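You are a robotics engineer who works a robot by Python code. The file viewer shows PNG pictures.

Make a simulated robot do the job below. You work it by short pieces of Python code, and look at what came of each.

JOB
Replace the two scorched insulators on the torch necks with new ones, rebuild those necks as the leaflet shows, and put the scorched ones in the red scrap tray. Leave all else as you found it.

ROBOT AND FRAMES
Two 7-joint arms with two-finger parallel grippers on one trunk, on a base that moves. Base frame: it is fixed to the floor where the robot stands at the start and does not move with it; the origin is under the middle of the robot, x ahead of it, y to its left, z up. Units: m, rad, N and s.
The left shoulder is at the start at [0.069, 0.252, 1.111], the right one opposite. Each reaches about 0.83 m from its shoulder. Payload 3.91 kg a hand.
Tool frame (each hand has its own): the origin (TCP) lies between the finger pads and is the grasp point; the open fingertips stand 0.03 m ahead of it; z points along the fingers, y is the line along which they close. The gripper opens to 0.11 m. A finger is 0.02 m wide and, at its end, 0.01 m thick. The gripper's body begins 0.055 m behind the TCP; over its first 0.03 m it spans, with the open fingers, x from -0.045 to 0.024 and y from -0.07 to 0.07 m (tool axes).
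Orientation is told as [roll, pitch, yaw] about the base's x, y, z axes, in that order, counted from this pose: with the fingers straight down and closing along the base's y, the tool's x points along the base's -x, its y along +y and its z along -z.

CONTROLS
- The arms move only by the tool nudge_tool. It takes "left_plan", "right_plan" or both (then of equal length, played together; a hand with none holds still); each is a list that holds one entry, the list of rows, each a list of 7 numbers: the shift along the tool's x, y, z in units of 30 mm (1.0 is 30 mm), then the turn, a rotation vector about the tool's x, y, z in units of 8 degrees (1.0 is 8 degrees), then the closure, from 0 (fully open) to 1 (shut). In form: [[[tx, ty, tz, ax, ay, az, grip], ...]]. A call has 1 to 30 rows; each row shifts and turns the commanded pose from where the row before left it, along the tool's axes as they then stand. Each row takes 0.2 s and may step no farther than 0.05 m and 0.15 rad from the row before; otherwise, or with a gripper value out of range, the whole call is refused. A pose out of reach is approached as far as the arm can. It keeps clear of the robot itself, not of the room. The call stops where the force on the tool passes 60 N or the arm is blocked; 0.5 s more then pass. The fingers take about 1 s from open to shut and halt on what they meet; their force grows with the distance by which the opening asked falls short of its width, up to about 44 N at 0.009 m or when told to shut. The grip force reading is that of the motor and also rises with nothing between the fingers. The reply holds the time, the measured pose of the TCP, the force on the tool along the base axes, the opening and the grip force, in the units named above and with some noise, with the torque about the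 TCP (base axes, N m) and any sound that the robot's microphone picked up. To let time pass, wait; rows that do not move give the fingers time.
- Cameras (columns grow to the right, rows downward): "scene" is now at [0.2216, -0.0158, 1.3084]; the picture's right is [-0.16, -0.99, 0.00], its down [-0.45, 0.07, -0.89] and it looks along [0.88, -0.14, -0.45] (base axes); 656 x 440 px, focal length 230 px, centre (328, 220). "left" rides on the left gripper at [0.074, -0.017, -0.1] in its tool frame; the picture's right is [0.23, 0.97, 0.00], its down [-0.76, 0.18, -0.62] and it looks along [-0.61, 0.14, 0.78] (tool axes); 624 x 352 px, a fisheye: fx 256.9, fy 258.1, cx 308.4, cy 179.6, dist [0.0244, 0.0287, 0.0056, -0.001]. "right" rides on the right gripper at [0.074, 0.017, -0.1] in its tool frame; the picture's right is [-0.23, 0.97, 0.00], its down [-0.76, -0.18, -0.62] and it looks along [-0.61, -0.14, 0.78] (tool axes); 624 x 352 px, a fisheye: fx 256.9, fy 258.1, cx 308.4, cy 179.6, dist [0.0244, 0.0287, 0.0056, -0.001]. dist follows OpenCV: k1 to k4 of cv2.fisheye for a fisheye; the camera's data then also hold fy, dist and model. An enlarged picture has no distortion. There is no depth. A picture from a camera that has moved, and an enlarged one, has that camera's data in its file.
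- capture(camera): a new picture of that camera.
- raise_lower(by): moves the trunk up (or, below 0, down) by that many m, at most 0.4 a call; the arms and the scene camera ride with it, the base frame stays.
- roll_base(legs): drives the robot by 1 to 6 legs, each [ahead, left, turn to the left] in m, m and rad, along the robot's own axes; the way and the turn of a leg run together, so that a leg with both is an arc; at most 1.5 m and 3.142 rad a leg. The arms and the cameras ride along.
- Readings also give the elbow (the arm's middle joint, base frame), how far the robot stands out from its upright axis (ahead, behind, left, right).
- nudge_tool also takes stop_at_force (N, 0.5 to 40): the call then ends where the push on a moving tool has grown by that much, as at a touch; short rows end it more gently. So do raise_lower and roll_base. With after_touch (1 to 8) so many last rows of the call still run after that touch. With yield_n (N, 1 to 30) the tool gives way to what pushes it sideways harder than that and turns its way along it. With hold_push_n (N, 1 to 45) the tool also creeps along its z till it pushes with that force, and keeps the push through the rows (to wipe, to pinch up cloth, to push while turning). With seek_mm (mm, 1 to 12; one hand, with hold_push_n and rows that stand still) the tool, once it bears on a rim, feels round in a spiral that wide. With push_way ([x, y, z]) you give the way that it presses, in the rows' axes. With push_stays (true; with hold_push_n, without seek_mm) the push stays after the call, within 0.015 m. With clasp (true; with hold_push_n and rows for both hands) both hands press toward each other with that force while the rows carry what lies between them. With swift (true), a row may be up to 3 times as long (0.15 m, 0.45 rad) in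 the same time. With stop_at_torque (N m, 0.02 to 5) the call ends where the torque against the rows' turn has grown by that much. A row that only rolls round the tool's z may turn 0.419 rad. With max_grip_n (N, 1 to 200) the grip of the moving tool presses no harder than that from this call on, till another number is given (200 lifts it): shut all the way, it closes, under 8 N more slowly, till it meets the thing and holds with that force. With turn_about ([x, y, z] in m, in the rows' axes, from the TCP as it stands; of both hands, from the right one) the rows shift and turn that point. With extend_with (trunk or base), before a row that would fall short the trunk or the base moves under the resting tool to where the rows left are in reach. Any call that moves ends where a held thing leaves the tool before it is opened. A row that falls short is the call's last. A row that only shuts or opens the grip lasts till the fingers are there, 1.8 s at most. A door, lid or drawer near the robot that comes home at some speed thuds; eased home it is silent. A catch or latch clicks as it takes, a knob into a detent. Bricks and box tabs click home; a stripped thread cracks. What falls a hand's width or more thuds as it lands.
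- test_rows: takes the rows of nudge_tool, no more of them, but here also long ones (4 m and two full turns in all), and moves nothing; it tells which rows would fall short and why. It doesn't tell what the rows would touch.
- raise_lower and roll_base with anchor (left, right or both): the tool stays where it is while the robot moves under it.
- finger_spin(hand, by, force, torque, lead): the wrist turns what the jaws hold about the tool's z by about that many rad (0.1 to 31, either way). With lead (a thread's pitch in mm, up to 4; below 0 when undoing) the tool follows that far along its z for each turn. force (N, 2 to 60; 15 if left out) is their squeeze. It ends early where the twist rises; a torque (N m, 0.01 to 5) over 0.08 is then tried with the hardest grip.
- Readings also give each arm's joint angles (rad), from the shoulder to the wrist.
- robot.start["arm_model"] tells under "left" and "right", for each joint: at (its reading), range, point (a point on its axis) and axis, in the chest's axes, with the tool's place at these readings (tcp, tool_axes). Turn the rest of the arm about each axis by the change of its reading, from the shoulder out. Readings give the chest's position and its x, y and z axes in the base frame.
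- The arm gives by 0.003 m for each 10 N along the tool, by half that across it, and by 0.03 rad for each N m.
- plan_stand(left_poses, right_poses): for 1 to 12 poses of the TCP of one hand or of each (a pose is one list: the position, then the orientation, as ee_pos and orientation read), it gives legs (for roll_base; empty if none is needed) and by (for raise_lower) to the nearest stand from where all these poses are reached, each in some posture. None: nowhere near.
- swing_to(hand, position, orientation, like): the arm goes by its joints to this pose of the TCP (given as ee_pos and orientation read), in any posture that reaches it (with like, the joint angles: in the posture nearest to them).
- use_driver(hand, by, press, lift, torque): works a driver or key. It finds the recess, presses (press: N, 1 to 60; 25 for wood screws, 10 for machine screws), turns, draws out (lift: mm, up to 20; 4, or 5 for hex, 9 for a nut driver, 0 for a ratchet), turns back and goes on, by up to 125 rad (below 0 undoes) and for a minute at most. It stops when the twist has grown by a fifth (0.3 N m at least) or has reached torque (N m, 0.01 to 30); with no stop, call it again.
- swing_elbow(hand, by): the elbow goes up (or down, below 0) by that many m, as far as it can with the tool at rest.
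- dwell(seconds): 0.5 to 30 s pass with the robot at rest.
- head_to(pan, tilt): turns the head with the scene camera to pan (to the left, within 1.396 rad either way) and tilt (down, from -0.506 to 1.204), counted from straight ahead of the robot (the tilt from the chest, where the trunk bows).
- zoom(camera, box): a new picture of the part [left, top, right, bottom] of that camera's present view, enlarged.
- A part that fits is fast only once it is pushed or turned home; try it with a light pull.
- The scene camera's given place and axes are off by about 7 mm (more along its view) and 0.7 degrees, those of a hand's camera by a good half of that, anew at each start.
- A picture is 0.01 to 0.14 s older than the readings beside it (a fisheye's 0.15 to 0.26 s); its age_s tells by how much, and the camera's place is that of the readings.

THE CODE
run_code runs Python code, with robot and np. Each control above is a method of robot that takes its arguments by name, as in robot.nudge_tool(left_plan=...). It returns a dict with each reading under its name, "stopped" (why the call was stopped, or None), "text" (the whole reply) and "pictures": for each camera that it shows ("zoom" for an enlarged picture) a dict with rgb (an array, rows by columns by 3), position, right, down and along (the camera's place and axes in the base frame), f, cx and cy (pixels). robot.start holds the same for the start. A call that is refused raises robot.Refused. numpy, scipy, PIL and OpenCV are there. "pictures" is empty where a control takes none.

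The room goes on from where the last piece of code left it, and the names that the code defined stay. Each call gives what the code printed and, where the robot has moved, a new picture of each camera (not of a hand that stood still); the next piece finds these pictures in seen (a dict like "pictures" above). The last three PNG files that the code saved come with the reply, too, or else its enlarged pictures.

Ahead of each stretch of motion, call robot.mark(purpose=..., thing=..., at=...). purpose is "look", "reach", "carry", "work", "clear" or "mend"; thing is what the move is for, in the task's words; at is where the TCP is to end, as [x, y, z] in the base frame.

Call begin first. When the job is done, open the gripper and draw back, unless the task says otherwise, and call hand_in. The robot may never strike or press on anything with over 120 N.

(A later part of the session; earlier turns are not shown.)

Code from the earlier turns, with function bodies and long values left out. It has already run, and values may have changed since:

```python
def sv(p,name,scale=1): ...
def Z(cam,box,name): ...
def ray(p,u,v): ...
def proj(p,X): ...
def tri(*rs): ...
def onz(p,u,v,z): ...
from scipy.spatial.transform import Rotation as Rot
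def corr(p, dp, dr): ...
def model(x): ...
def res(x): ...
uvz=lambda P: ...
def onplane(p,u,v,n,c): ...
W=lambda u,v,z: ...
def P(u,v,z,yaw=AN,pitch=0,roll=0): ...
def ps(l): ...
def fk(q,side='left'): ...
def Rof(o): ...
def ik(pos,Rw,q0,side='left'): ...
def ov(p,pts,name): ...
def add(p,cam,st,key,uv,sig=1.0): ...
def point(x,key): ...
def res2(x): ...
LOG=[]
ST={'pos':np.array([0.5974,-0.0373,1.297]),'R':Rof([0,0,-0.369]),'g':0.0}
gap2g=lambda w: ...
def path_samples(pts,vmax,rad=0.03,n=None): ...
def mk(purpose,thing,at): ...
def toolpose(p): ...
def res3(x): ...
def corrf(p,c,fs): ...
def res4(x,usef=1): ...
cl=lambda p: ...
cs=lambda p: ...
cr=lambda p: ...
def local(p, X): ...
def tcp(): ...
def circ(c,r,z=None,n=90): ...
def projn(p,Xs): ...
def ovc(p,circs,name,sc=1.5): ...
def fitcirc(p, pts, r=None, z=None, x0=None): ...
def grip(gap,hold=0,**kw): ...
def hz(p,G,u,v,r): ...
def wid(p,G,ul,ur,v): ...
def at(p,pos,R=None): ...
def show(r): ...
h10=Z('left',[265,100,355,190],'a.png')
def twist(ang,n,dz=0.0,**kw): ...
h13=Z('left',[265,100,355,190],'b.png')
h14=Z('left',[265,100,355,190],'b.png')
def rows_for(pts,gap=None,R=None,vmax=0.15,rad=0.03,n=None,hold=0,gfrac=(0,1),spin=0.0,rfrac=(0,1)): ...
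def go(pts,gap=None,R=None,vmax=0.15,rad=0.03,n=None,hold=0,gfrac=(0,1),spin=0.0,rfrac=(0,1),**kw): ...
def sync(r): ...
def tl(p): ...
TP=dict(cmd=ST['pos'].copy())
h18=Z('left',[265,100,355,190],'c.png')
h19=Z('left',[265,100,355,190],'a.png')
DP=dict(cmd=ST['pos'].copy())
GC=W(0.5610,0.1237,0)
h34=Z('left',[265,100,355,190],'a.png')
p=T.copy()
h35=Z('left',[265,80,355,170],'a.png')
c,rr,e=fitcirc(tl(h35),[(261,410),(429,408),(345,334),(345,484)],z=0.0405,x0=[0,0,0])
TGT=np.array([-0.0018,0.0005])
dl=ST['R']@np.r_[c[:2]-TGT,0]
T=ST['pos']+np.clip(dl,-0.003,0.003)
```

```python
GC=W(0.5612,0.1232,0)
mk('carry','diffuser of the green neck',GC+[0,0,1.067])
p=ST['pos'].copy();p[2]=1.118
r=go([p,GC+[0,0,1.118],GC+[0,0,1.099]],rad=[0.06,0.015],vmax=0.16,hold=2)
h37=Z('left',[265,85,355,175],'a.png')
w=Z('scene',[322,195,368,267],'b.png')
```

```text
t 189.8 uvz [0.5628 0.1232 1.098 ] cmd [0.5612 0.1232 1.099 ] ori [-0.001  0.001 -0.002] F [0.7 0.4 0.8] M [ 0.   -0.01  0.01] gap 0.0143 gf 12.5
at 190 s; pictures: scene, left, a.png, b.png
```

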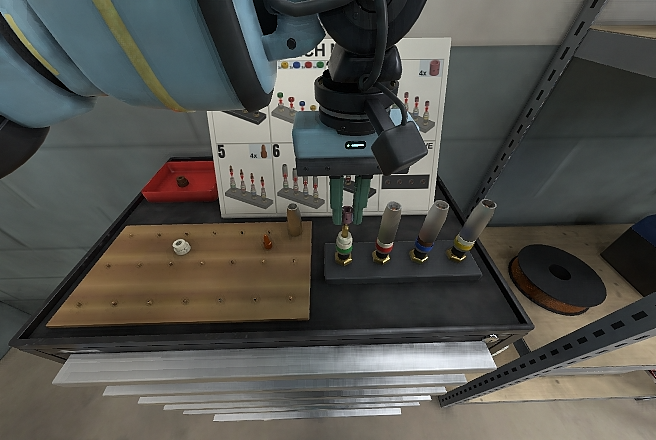

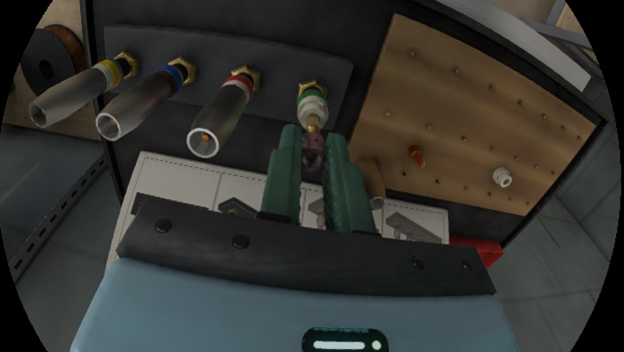

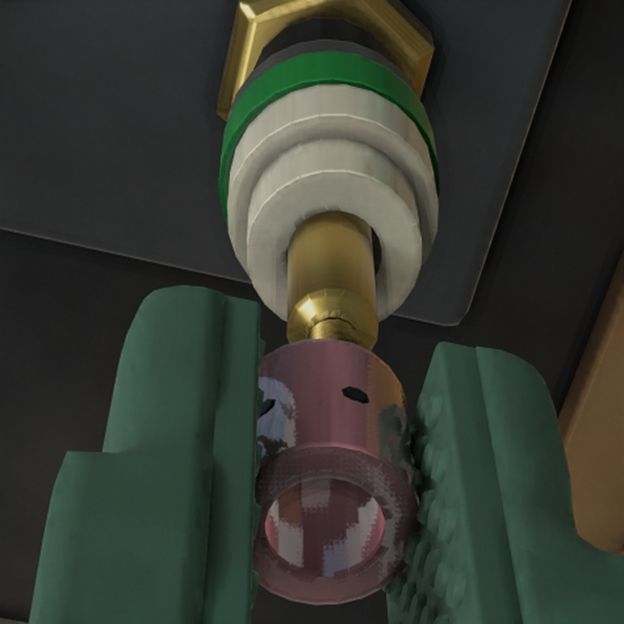

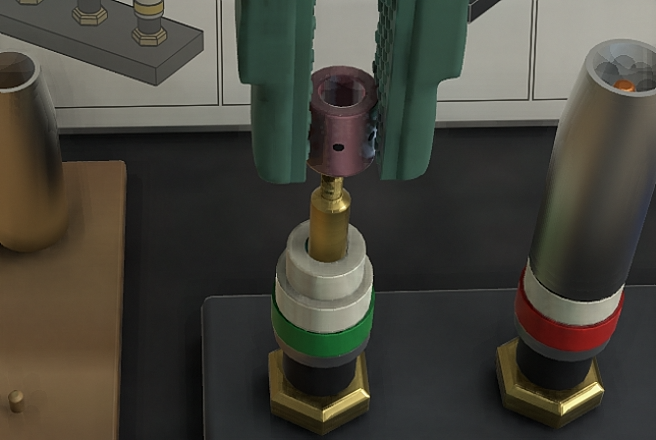

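```python
cd,rd,e=fitcirc(tl(h37),[(327,446),(418,525),(325,605),(268,585),(390,470),(262,475)],z=0.0148,x0=[0,0,0]);print('dif',cd,rd,e)
print('bore',fitcirc(tl(h37),[(265,523),(384,525),(325,477),(325,574)],z=0.0148,x0=[0,0,0]))
for z in (0.048,0.0493,0.0505):print('shoulder',fitcirc(tl(h37),[(287,331),(378,333),(333,288)],z=z,x0=[0,0,0]))
print('ins top',fitcirc(tl(h37),[(246,245),(421,250),(334,170),(275,311),(398,305)],z=1.0982-1.0338,x0=[0,0,0]))
# reference: shoulder while the insulator was seated
print('ref shoulder',fitcirc(tl(h34),[(263,545),(383,545),(323,497)],z=0.0003,x0=[0,0,0]),fitcirc(tl(h19),[(272,412),(383,412),(327,372)],z=0.0167,x0=[0,0,0]))
```

```text
dif [-0.0023  0.0006  0.0148] 0.007834418465241489 0.00032708638823298643
bore (array([-0.0021,  0.0003,  0.0148]), np.float64(0.0049772226901214885), np.float64(4.0901259832758045e-05))
shoulder (array([-0.001 ,  0.0014,  0.048 ]), np.float64(0.004527968149670989), np.float64(9.897947999409906e-11))
shoulder (array([-0.0017,  0.0016,  0.0493]), np.float64(0.004566841644592983), np.float64(2.7591060833623282e-09))
shoulder (array([-0.0023,  0.0017,  0.0505]), np.float64(0.004602729811545397), np.float64(5.3273357947247746e-15))
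ins top (array([-0.0006,  0.0017,  0.0644]), np.float64(0.009307032907452996), np.float64(6.139618544410107e-05))
ref shoulder (array([-0.0036,  0.0003,  0.0003]), np.float64(0.004633072938373336), np.float64(9.111159300981275e-10)) (array([-0.0029,  0.0008,  0.0167]), np.float64(0.0047337284099139895), np.float64(3.497896416959634e-12))
at 190 s; pictures: none, as the robot has not moved
```

```python
GC=W(0.5603,0.1237,0)
r=go([GC+[0,0,1.094],GC+[0,0,1.061]],rad=0.003,n=9,stop_at_force=7)
if r['stopped']: ST['pos']=GC+[0,0,r['left_ee_pos'][2]]
h38=Z('left',[265,100,355,190],'a.png')
w=Z('scene',[322,200,368,272],'b.png')
```

```text
t 192.2 uvz [0.5617 0.1248 1.0681] cmd [0.5617 0.1248 1.0681] ori [-0.001  0.001 -0.002] F [ 0.9 -0.3  0.8] M [ 0.02 -0.   -0.05] gap 0.0143 gf 11.8
    ["stopped in row 9 (left hand): the force on the tool changed by as much as was asked; the commanded pose now lies on the row's line, as far along as the tool got"]
at 192 s; pictures: scene, left, a.png, b.png
```

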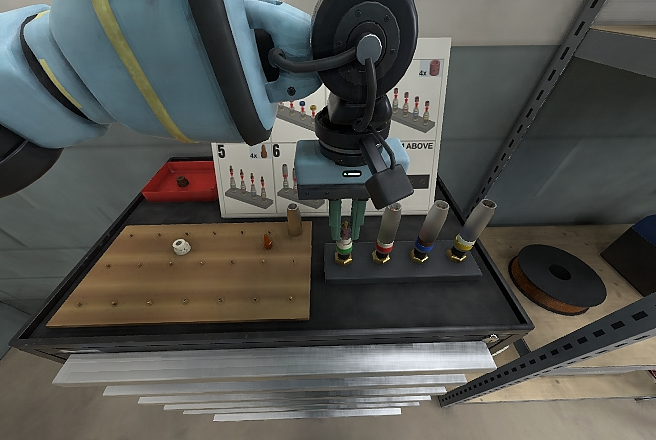

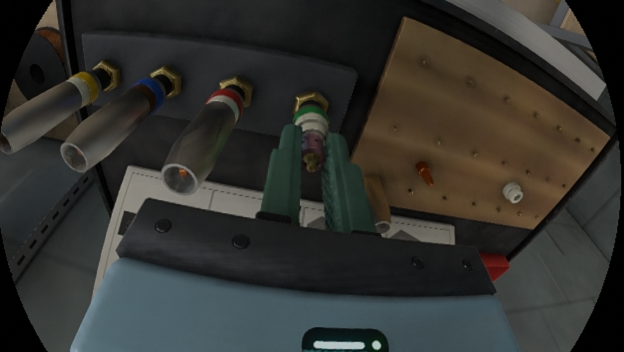

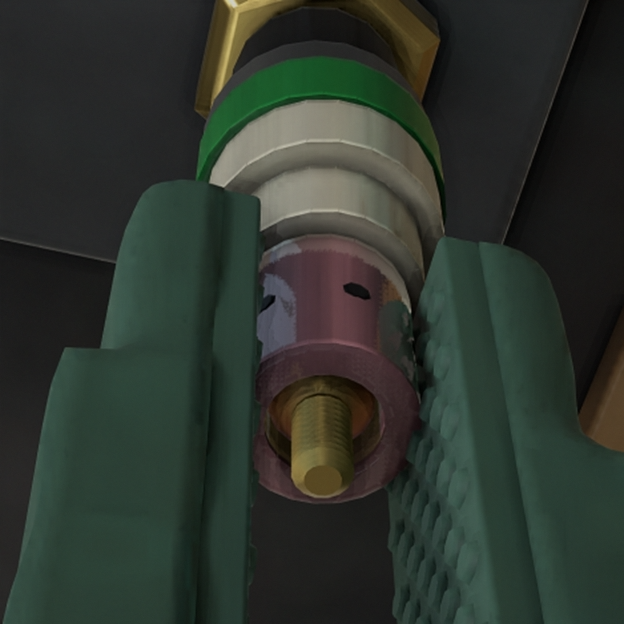

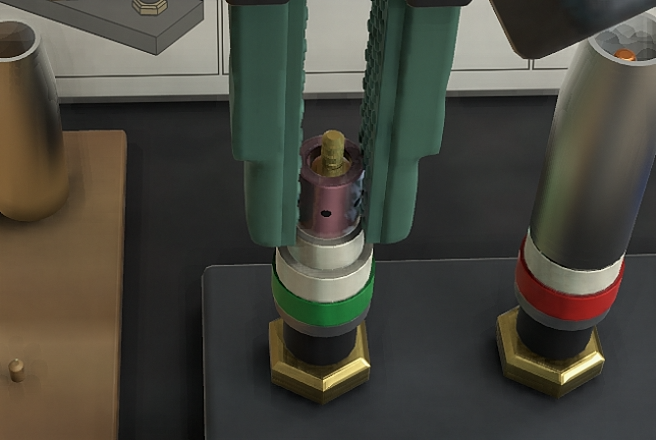

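```python
mk('clear','diffuser of the green neck',GC+[0,0,1.11])
r=grip(0.026)
T=TP['cmd']+W(0.0005,0.001,-0.0012)
mk('reach','contact tip of the green neck',T)
p=T.copy();p[2]=1.11
r=go([GC+[0,0,1.11],p,T+[0,0,0.036]],rad=[0.012,0.05],vmax=0.16)
h39=Z('left',[265,85,355,175],'a.png')
w=Z('scene',[225,200,375,300],'b.png')
```

```text
t 192.8 uvz [0.5616 0.1248 1.068 ] cmd [0.5603 0.1237 1.0681] ori [-0.001  0.001 -0.002] F [ 0.  -0.4  0.1] M [ 0.03 -0.02  0.02] gap 0.0264 gf 0.0
t 195.4 uvz [0.5998 0.2519 1.0352] cmd [0.6005 0.251  1.0356] ori [-0.001 -0.001 -0.002] F [ 0.1 -0.4  0.1] M [ 0.    0.   -0.01] gap 0.0264 gf 0.1
at 195 s; pictures: scene, left, a.png, b.png
```

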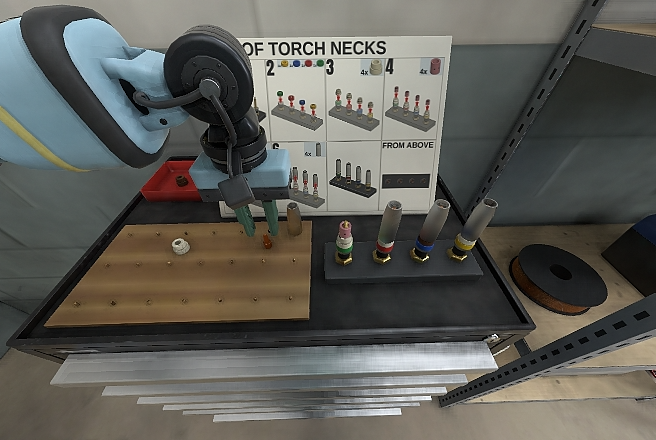

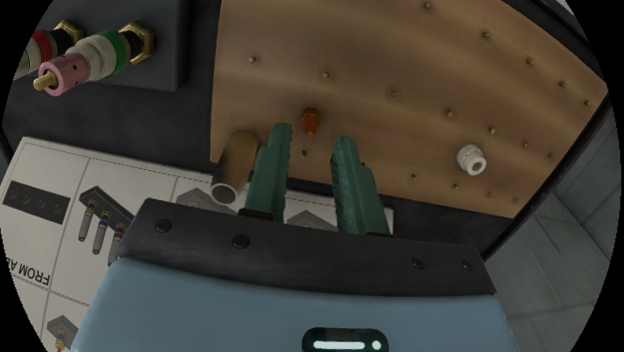

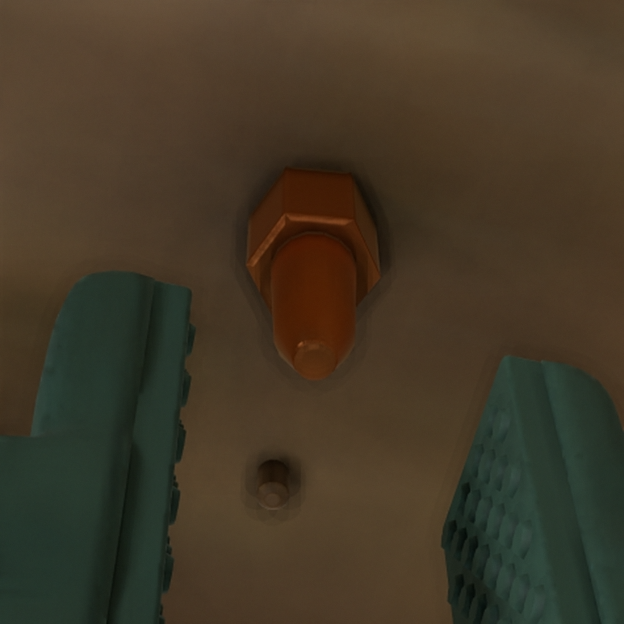

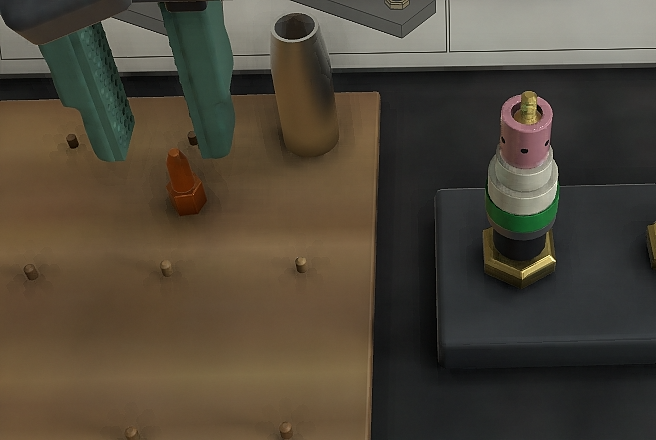

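```python
c=onz(tl(h39),315,359,0.0377);print(c,onz(tl(h18),330,506,0.0033),onz(tl(h10),322,517,0.0005),onz(tl(h13),332,516,0.0),onz(tl(h14),330,519,0.0))
dl=ST['R']@np.r_[c[:2]-[-0.0012,0.0005],0];print(uvz(dl))
T=ST['pos']+np.clip(dl,-0.003,0.003);T[2]=0.9992
mk('reach','contact tip of the green neck',T)
r=go([T],gap=0.021,vmax=0.08,max_grip_n=20)
h40=Z('left',[265,100,355,190],'b.png')
r=grip(0.0,hold=1)
h41=Z('left',[265,100,355,190],'a.png')
```

```text
[ 0.0009 -0.001   0.0377] [-0.002   0.0005  0.0033] [-0.0011 -0.0004  0.0005] [-0.0005  0.0002  0.    ] [-0.0008  0.0002  0.    ]
[-0.0021 -0.0015 -0.    ]
t 196.9 uvz [0.5985 0.2491 0.9979] cmd [0.5984 0.2495 0.9992] ori [-0.001 -0.001 -0.002] F [0.1 1.  0.3] M [-0.02 -0.02  0.01] gap 0.021 gf 0.1
t 198.4 uvz [0.5985 0.2491 0.998 ] cmd [0.5984 0.2495 0.9992] ori [-0.001 -0.001 -0.002] F [-0.1 -0.4 -0.6] M [-0.02 -0.04  0.01] gap 0.0124 gf 15.5
at 198 s; pictures: scene, left, b.png, a.png
```

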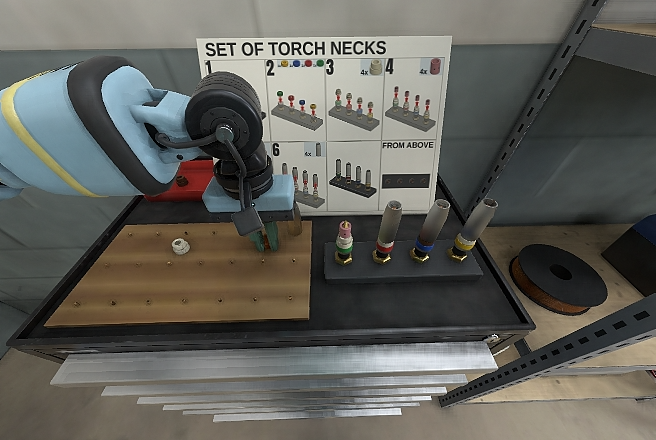

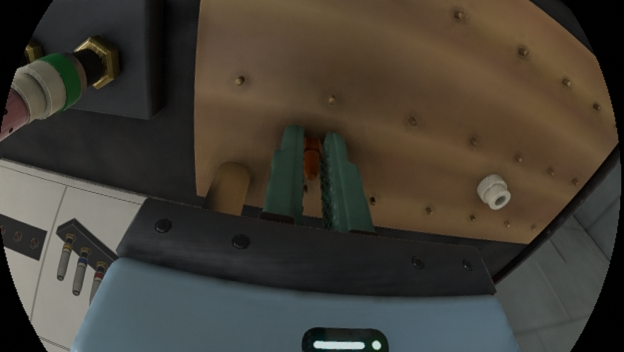

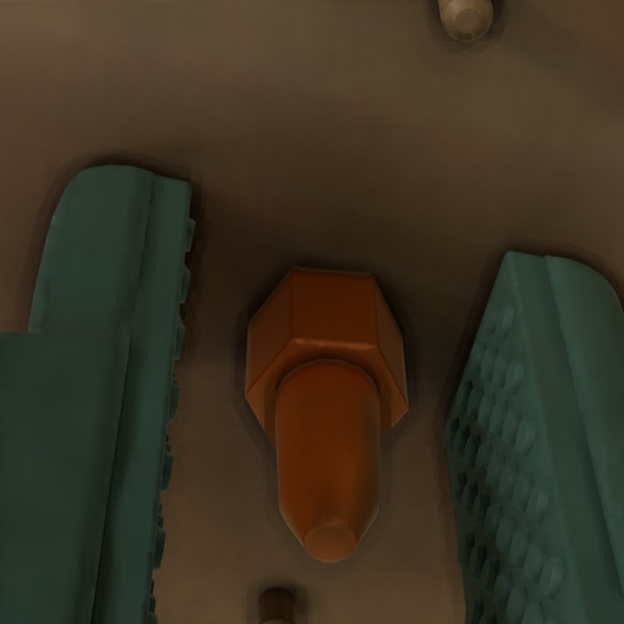

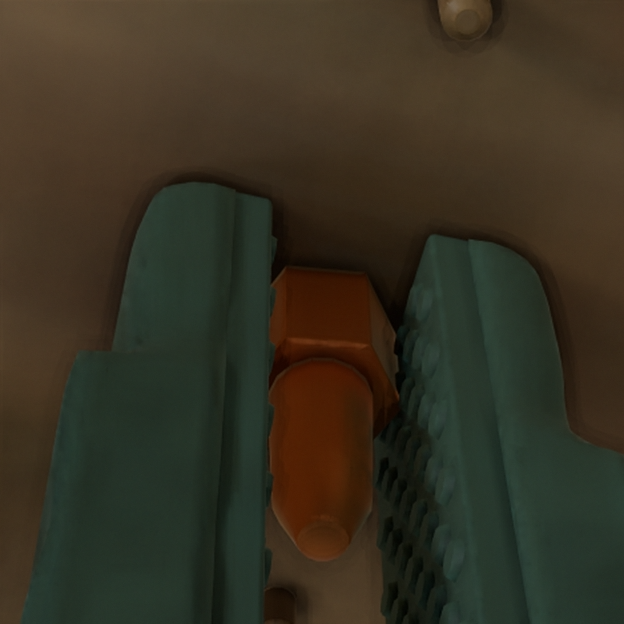

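```python
GC=W(0.5602,0.1238,0)
mk('carry','contact tip of the green neck',GC+[0,0,1.09])
p=ST['pos'].copy();p[2]=1.118
r=go([p,GC+[0,0,1.118],GC+[0,0,1.099]],rad=[0.06,0.015],vmax=0.16,hold=2)
h42=Z('left',[275,105,345,190],'a.png')
w=Z('scene',[322,195,368,267],'b.png')
```

```text
t 201.4 uvz [0.561 0.124 1.098] cmd [0.5602 0.1238 1.099 ] ori [ 0.001  0.001 -0.002] F [ 1.  -1.1 -0.2] M [-0.01  0.02  0.03] gap 0.0123 gf 21.7
at 201 s; pictures: scene, left, a.png, b.png
```

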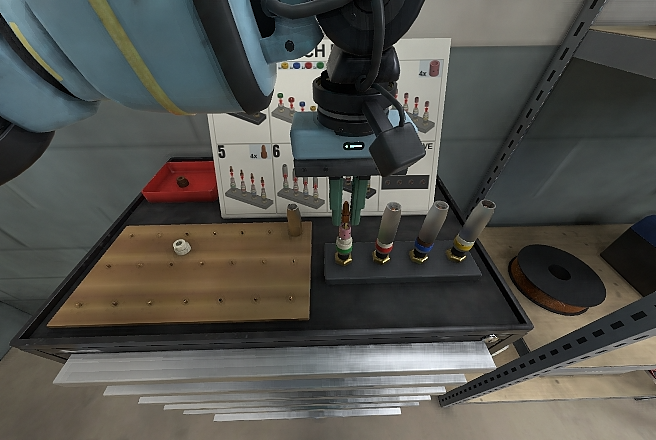

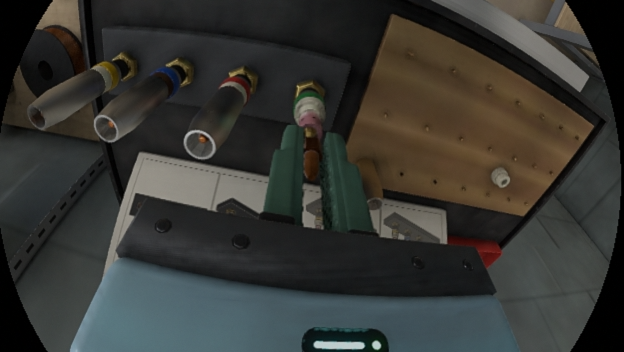

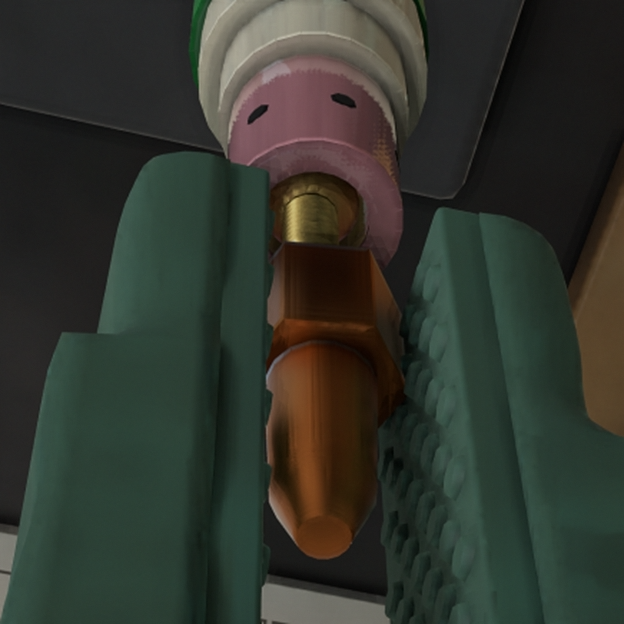

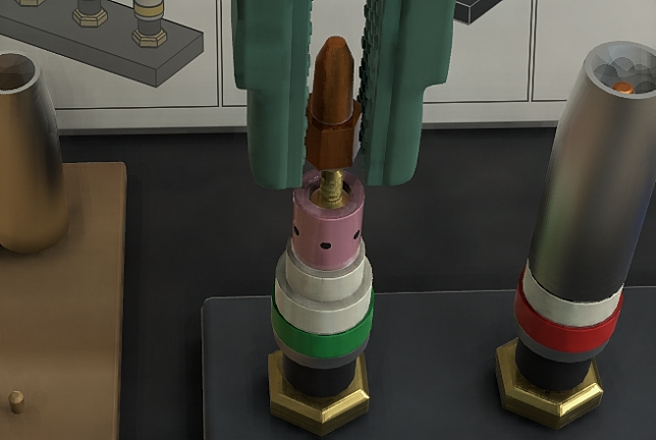

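```python
q=tl(h42)
def hexc(q,a,b,z):
    A=onz(q,*a,z);B=onz(q,*b,z);m=(A+B)/2;d=B-A;L=np.linalg.norm(d);n=np.array([-d[1],d[0],0])/L
    if n[0]>0:n=-n
    return m+n*L*np.sqrt(3)/2,L
print('tip bottom',hexc(q,(285,243),(370,250),0.0325),'hex top',hexc(q,(283,317),(374,325),0.0325-0.0112),'top',onz(q,326,536,0.0005))
print('h8 ref: ',hexc(tl(h18),(290,240),(372,246),0.0353),hexc(tl(h18),(290,306),(376,313),0.0353-0.0112),onz(tl(h18),330,506,0.0033))
zt=1.098
print('dif top',fitcirc(q,[(312,139),(403,215),(250,165),(385,178),(388,265)],z=zt-1.0522,x0=[0,0,0]))
print('stud base',fitcirc(q,[(283,215),(338,217),(311,193)],z=zt-1.0525,x0=[0,0,0]))
print('ins flange',fitcirc(q,[(199,85),(427,85),(215,135),(410,135)],z=zt-1.0257,x0=[0,0,0]))
# references with the diffuser seated
print('ref h38 dif',fitcirc(tl(h38),[(327,343),(420,420),(325,502),(270,485),(395,368)],z=1.0681-1.0522,x0=[0,0,0]))
print('ref h38 stud base',fitcirc(tl(h38),[(293,418),(352,418),(322,394)],z=1.0681-1.0525,x0=[0,0,0]),'stud top',onz(tl(h38),323,481,1.0681-1.0615))
```

```text
tip bottom (array([-0.0038,  0.0005,  0.0325]), np.float64(0.007128478654789331)) hex top (array([-0.0043,  0.0004,  0.0213]), np.float64(0.007216560115410239)) top [-0.0032  0.0004  0.0005]
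h8 ref:  (array([-0.0028,  0.0007,  0.0353]), np.float64(0.007457382998466813)) (array([-0.003 ,  0.0007,  0.0241]), np.float64(0.007399688972576683)) [-0.002   0.0005  0.0033]
dif top (array([-0.003 , -0.0003,  0.0458]), np.float64(0.008188043427433516), np.float64(0.00022748791552518362))
stud base (array([-0.0023, -0.0006,  0.0455]), np.float64(0.0024937244853619907), np.float64(8.365396049481166e-13))
ins flange (array([-0.0015, -0.0003,  0.0723]), np.float64(0.011576862579396942), np.float64(9.24905264304901e-06))
ref h38 dif (array([-0.003 ,  0.0006,  0.0159]), np.float64(0.007987814169481838), np.float64(0.0001356414218100649))
ref h38 stud base (array([-0.0022,  0.0002,  0.0156]), np.float64(0.0024690271128063024), np.float64(5.33562963776768e-10)) stud top [-0.0021  0.      0.0066]
at 201 s; pictures: none, as the robot has not moved
```

```python
GC=W(0.5592,0.1228,0)
r=go([GC+[0,0,1.0975],GC+[0,0,1.085]],rad=0.001,n=7,stop_at_force=3)
if r['stopped']: ST['pos']=GC+[0,0,r['left_ee_pos'][2]]
h43=Z('left',[275,105,345,190],'a.png')
w=Z('scene',[322,195,368,267],'b.png')
```

```text
t 203.3 uvz [0.5593 0.1237 1.0883] cmd [0.5593 0.1237 1.0883] ori [-0.002  0.     0.   ] F [ 0.4 -0.2 -0.3] M [-0.01 -0.04 -0.01] gap 0.0123 gf 21.4
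    ["stopped in row 7 (left hand): the force on the tool changed by as much as was asked; the commanded pose now lies on the row's line, as far along as the tool got"]
at 203 s; pictures: scene, left, a.png, b.png
```

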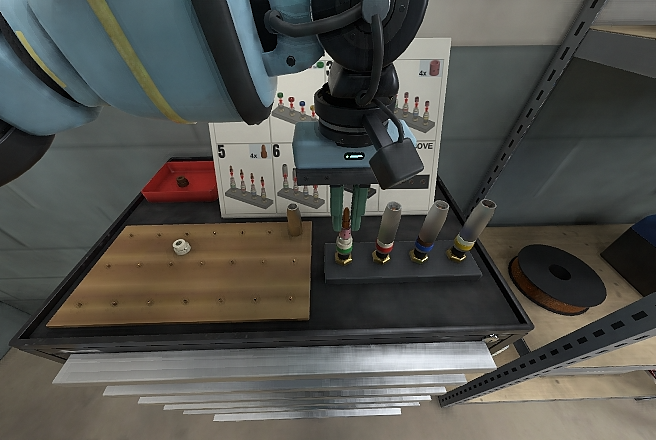

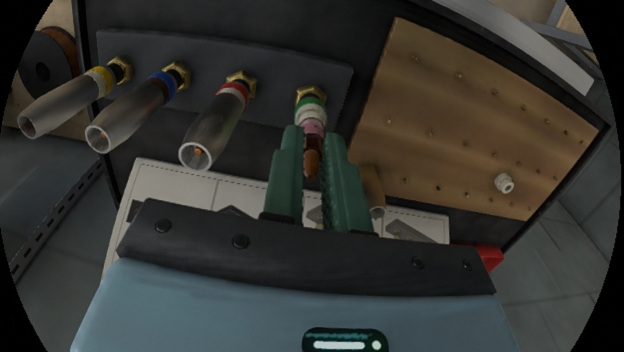

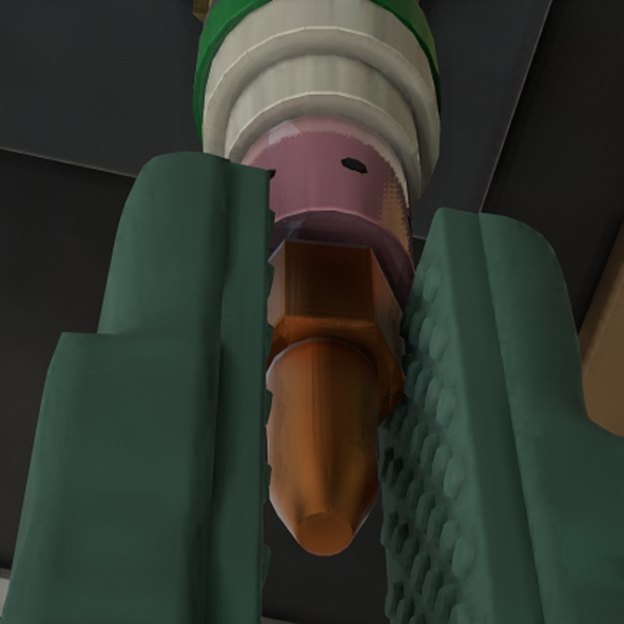

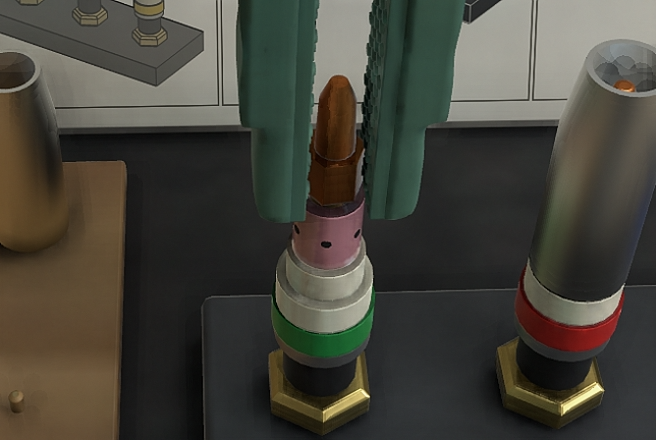

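```python
AX=W(0.5613,0.1228,0)
mk('work','contact tip of the green neck',AX+[0,0,1.0845])
def turn_on_axis(AX,ang,n,dz,**kw):
    # ang about the tool's z (clockwise from above when positive), TCP circles the neck's axis
    rows=[];p=ST['pos'].copy();Rc_=ST['R'];off=p-AX;off[2]=0;z0=p[2]
    for i in range(1,n+1):
        Rz=Rot.from_euler('z',-ang*i/n).as_matrix();X=AX+Rz@off;X[2]=z0+dz*min(1,2*i/n);Rn=Rz@ST['R']
        rows.append([float(v) for v in np.r_[Rc_.T@(X-p)/0.03,Rot.from_matrix(Rc_.T@Rn).as_rotvec()/np.radians(8),ST['g']]]);p=X;Rc_=Rn
    r=robot.nudge_tool(left_plan=[rows],**kw);LOG.append(r);ST.update(pos=p,R=Rc_);show(r);return r
r=turn_on_axis(AX,1.04,7,-0.0012,stop_at_torque=0.15);print(r['left_joint angles'])
h44=Z('left',[275,105,345,190],'a.png')
```

```text
t 205.0 uvz [0.5605 0.1249 1.0873] cmd [0.5602 0.1246 1.0871] ori [ 0.    -0.001 -1.04 ] F [0.6 0.9 1.2] M [-0.01 -0.01  0.03] gap 0.0123 gf 21.2
[2.353, 0.145, -1.372, 1.644, -1.276, 1.78, -2.62]
at 205 s; pictures: scene, left, a.png
```

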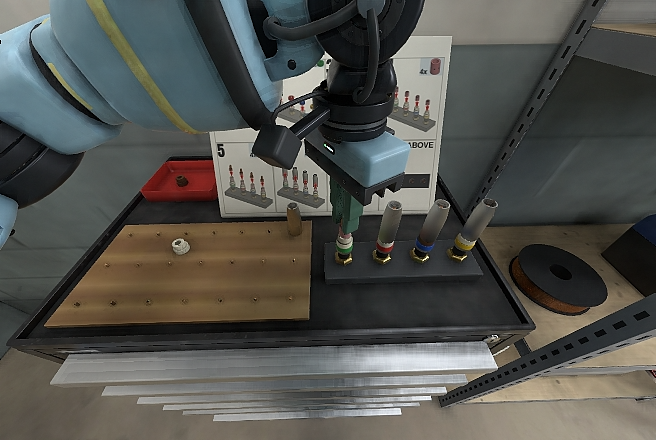

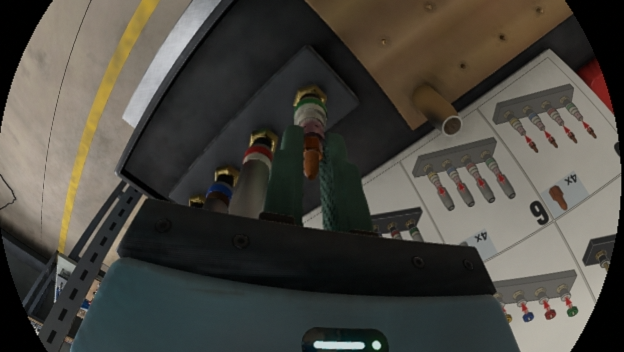

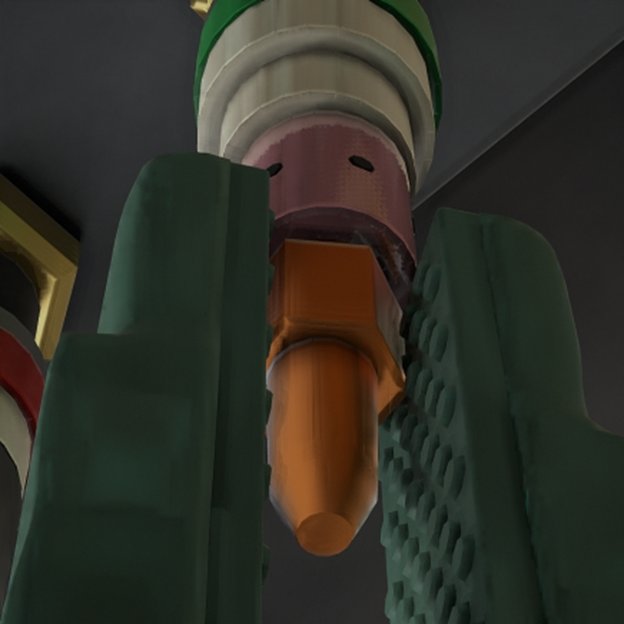

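```python
PROF=np.array([0.2,0.368]+[0.41]*10+[0.368,0.2]);print(PROF.sum())
def rollrows(sgn,g,prof=None): return [[0,0,0,0,0,float(sgn*a/np.radians(8)),g] for a in (PROF if prof is None else prof)]
def wind(sgn,to,gap=0.021,prof=None):
    # open, shift to 'to', and roll the open hand back
    g=gap2g(gap);d=ST['R'].T@(to-ST['pos'])/0.03
    rows=[[0,0,0,0,0,0,g],[float(d[0]),float(d[1]),float(d[2]),0,0,0,g]]+rollrows(sgn,g,prof)
    r=robot.nudge_tool(left_plan=[rows]);LOG.append(r)
    ST.update(pos=np.array(to),g=g,R=ST['R']@Rot.from_rotvec([0,0,sgn*(PROF if prof is None else prof).sum()]).as_matrix());show(r);return r
def stroke(sgn,force=15,prof=None,dz=0.0,**kw):
    rows=[[0,0,0,0,0,0,1.0]]+([[0,0,float(-dz/0.03),0,0,0,1.0]] if dz else [])+rollrows(sgn,1.0,prof)
    r=robot.nudge_tool(left_plan=[rows],max_grip_n=force,**kw);LOG.append(r);ST['g']=1.0;ST['pos']=ST['pos']+[0,0,dz]
    if not r['stopped']: ST['R']=ST['R']@Rot.from_rotvec([0,0,sgn*(PROF if prof is None else prof).sum()]).as_matrix()
    show(r);return r
r=wind(-1,AX+[0,0,1.0885]);print(r['left_joint angles'],r['left_elbow'])
h45=Z('left',[275,105,345,190],'a.png')
print(onz(tl(h44),324,534,0.0005))
```

```text
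5.236000000000001
t 208.9 uvz [0.5607 0.1215 1.0893] cmd [0.5613 0.1228 1.0885] ori [ 0.002  0.003 -2.082] F [ 0.5 -0.1 -0.6] M [0.01 0.04 0.01] gap 0.0214 gf 0.1
[2.78, 0.112, -1.873, 1.632, -0.871, 1.374, 2.402] [0.5875, 0.2185, 1.3209]
[-0.0031  0.0002  0.0005]
at 209 s; pictures: scene, left, a.png
```

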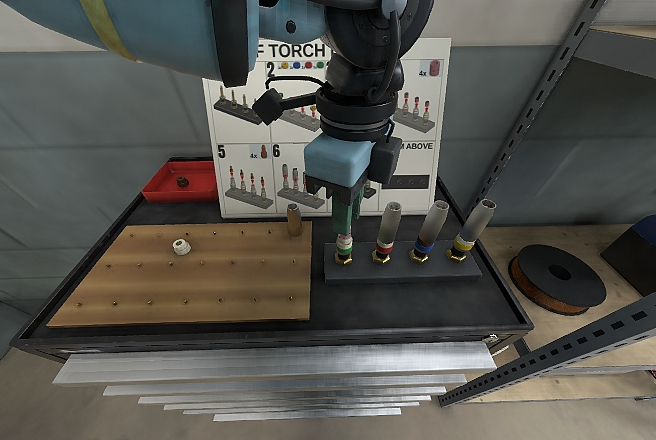

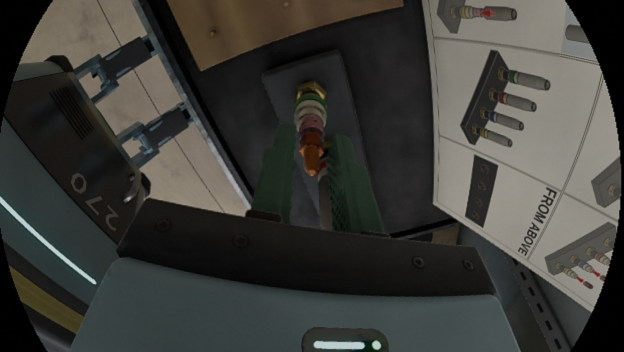

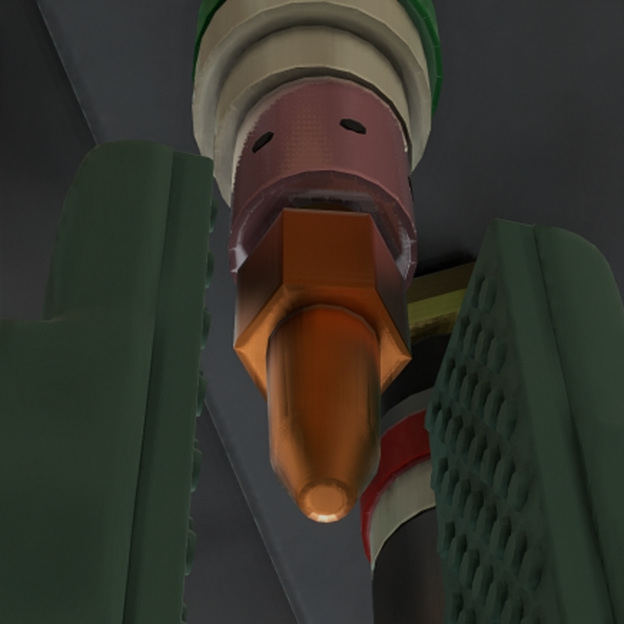

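```python
print(onz(tl(h45),325,497,0.0015))
r=stroke(+1,force=15,dz=-0.001,stop_at_torque=0.1);print(r['left_joint angles'],r['left_elbow'])
h46=Z('left',[275,105,345,190],'a.png')
w=Z('scene',[322,195,368,267],'b.png')
```

```text
[-0.0005 -0.0003  0.0015]
t 213.3 uvz [0.5625 0.1224 1.087 ] cmd [0.5613 0.1228 1.0875] ori [ 0.001 -0.002 -1.043] F [ 0.4 -0.5  0.4] M [0.01 0.   0.  ] gap 0.0124 gf 13.1
[2.356, 0.141, -1.391, 1.639, -1.272, 1.763, -2.628] [0.6464, 0.2038, 1.2109]
at 213 s; pictures: scene, left, a.png, b.png
```

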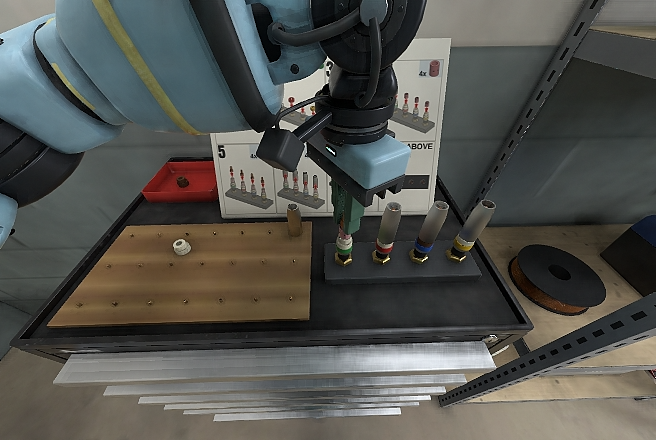

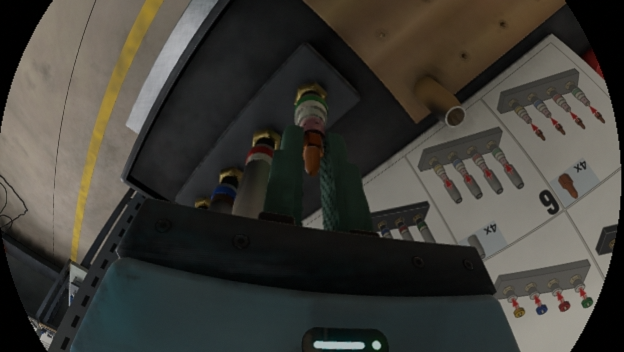

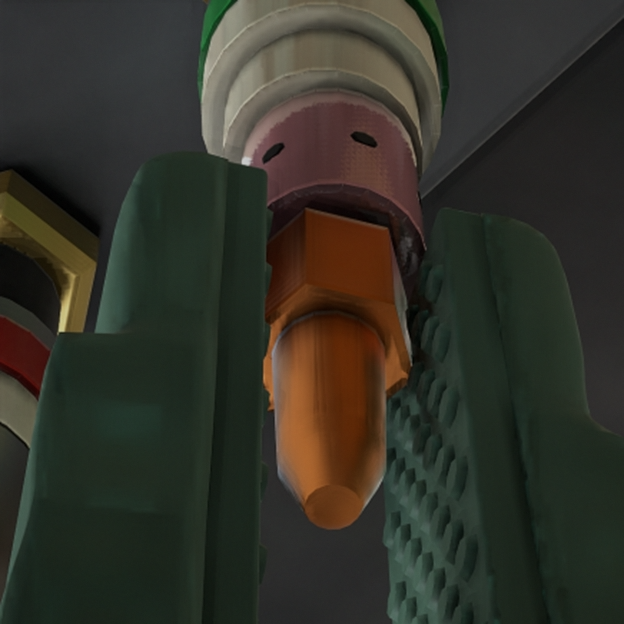

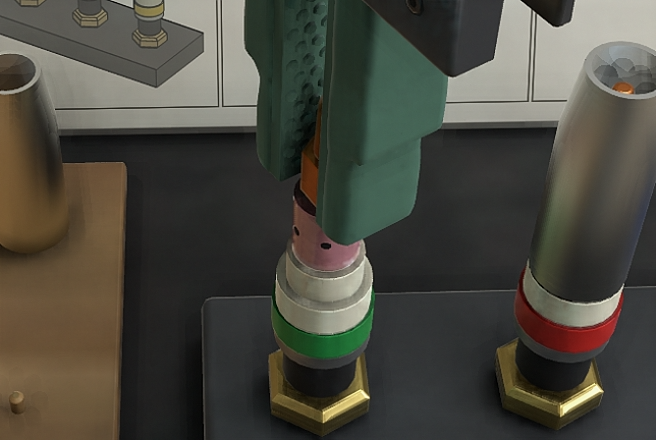

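```python
mk('work','contact tip of the green neck',AX+[0,0,1.0848])
for i,nm in enumerate('abc'):
    r=wind(-1,ST['pos'].copy())
    r=stroke(+1,force=15,dz=-0.0008,stop_at_torque=0.1)
    h47=Z('left',[275,105,345,190],nm+'.png')
    if r['stopped'] or np.linalg.norm(r['left_wrist_force'])>10:break
```

```text
t 217.2 uvz [0.5612 0.1225 1.0885] cmd [0.5613 0.1228 1.0875] ori [ 0.    -0.004 -2.082] F [1.4 0.4 0.9] M [-0.    0.01  0.03] gap 0.0207 gf 0.0
t 221.5 uvz [0.5616 0.1241 1.0865] cmd [0.5613 0.1228 1.0867] ori [-0.001  0.005 -1.045] F [0.3 2.2 4.3] M [ 0.01 -0.01  0.04] gap 0.0133 gf 11.5
t 225.8 uvz [0.5601 0.1218 1.087 ] cmd [0.5613 0.1228 1.0867] ori [ 0.    -0.001 -2.086] F [-0.3  1.   0.4] M [-0.01  0.03  0.02] gap 0.0213 gf 0.0
t 230.0 uvz [0.5618 0.1233 1.0861] cmd [0.5613 0.1228 1.0859] ori [ 0.    -0.002 -1.043] F [ 0.5 -0.9  3.4] M [-0.1   0.01  0.  ] gap 0.0124 gf 13.7
t 233.9 uvz [0.5616 0.1226 1.0854] cmd [0.5613 0.1228 1.0859] ori [ 0.002  0.002 -2.08 ] F [0.3 0.1 0.1] M [0.05 0.05 0.  ] gap 0.0215 gf 0.0
t 238.2 uvz [0.5606 0.1242 1.0856] cmd [0.5613 0.1228 1.0851] ori [ 0.001  0.005 -1.043] F [0.4 4.2 0.4] M [0.14 0.02 0.02] gap 0.0133 gf 13.0
at 238 s; pictures: scene, a.png, b.png, c.png
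```

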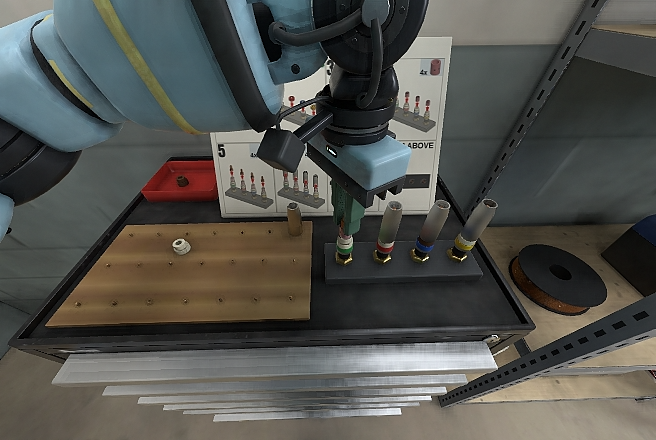

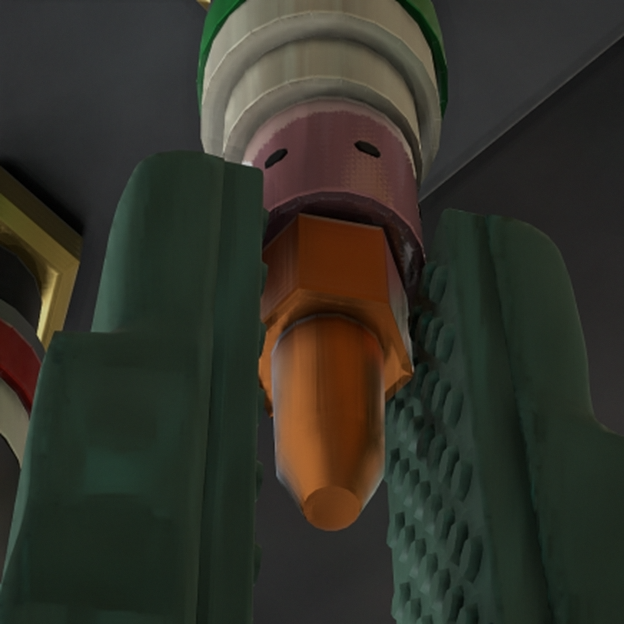

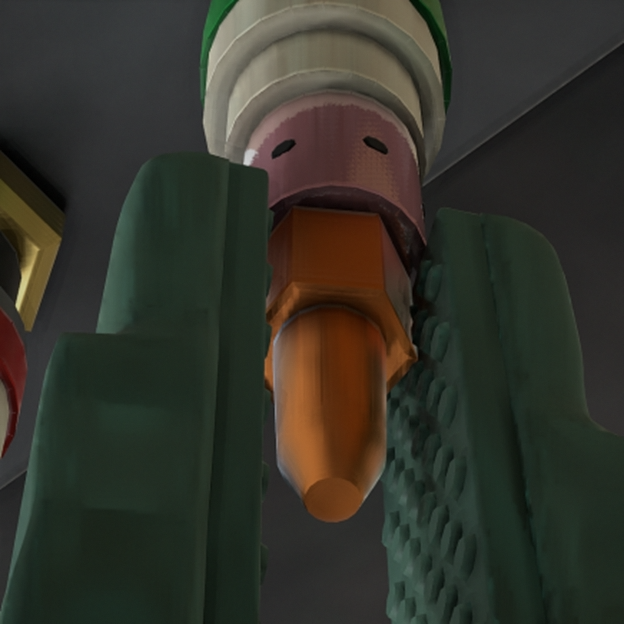

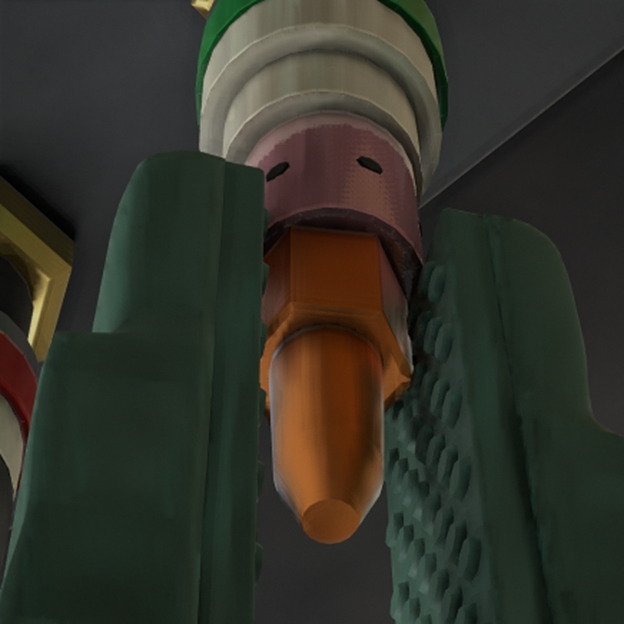

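```python
mk('work','contact tip of the green neck',AX+[0,0,1.0843])
r=robot.finger_spin(hand='left',by=12.5,force=15,torque=0.15,lead=1.0);LOG.append(r);show(r);print(r['left_joint angles'],r['left_elbow'])
h48=Z('left',[265,100,355,190],'a.png')
w=Z('scene',[322,200,368,272],'b.png')
```

```text
t 284.7 uvz [0.5611 0.1237 1.0859] cmd [0.5613 0.1228 1.0851] ori [-0.001  0.007 -0.977] F [ 0.  -0.3 -0.9] M [-0.    0.03  0.01] gap 0.0219 gf 0.1
    ['fingers rolled: 12.497', 'strokes: 5']
[2.157, 0.079, -1.155, 1.635, -1.449, 1.988, -2.515] [0.6504, 0.1838, 1.15]
at 285 s; pictures: scene, left, a.png, b.png
```

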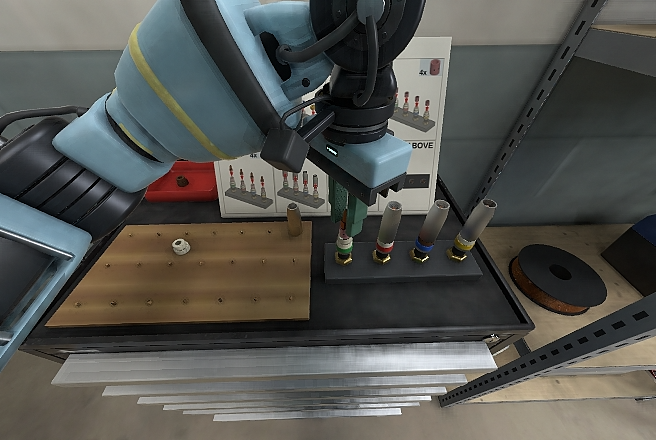

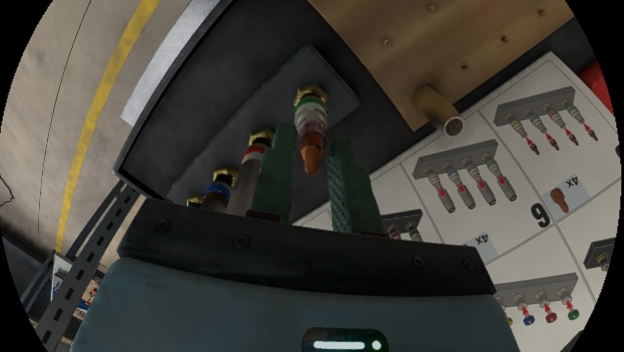

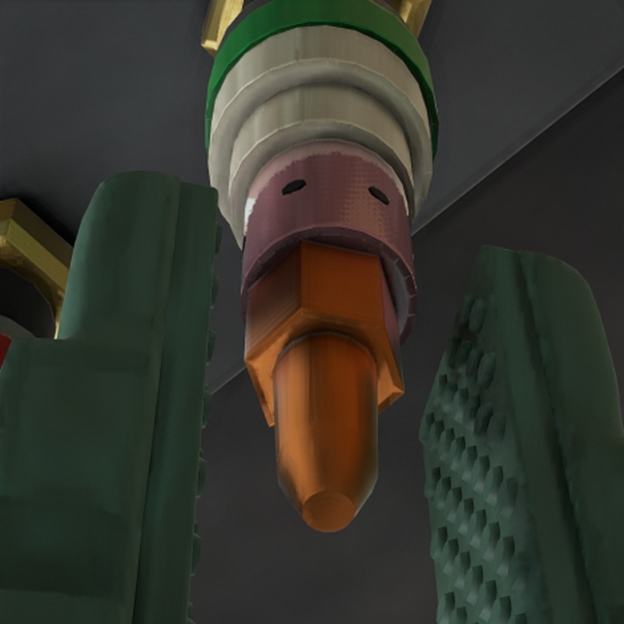

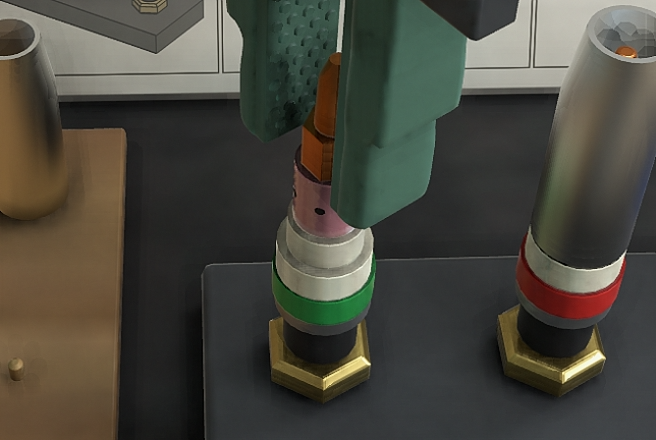

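```python
r0=LOG[-1];ST['R']=Rof([0.0,0.003,r0['left_orientation'][2]]);ST['pos']=AX+[0,0,1.0855];ST['g']=gap2g(0.0215)
r=wind(-1,AX+[0,0,1.0848],gap=0.0215,prof=np.array([0.25,0.4,0.4,0.4,0.4,0.25]));print(r['left_joint angles'],r['left_elbow'])
h49=Z('left',[265,100,355,190],'a.png')
r=stroke(+1,force=200,prof=np.full(11,0.1),stop_at_torque=0.15);print(r['left_joint angles'],r['left_elbow'])
h50=Z('left',[265,100,355,190],'b.png')
w=Z('scene',[322,200,368,272],'c.png')
```

```text
t 286.8 uvz [0.5611 0.1231 1.0843] cmd [0.5613 0.1228 1.0848] ori [0.006 0.006 1.131] F [-0.3 -0.   1. ] M [0.04 0.01 0.01] gap 0.0219 gf 0.0
[2.498, 0.157, -1.559, 1.639, -1.141, 1.618, -0.511] [0.6329, 0.2163, 1.249]
t 288.1 uvz [0.5614 0.1231 1.0845] cmd [0.5613 0.1228 1.0848] ori [0.008 0.004 1.058] F [ 0.1  0.7 -0.1] M [ 0.02 -0.07 -0.03] gap 0.0126 gf 44.1
    ['stopped in row 4 (left hand): the torque grew by the amount asked; the commanded pose is now the measured one']
[2.485, 0.157, -1.545, 1.639, -1.154, 1.628, -0.581] [0.6366, 0.217, 1.2445]
at 288 s; pictures: scene, left, a.png, b.png, c.png
```

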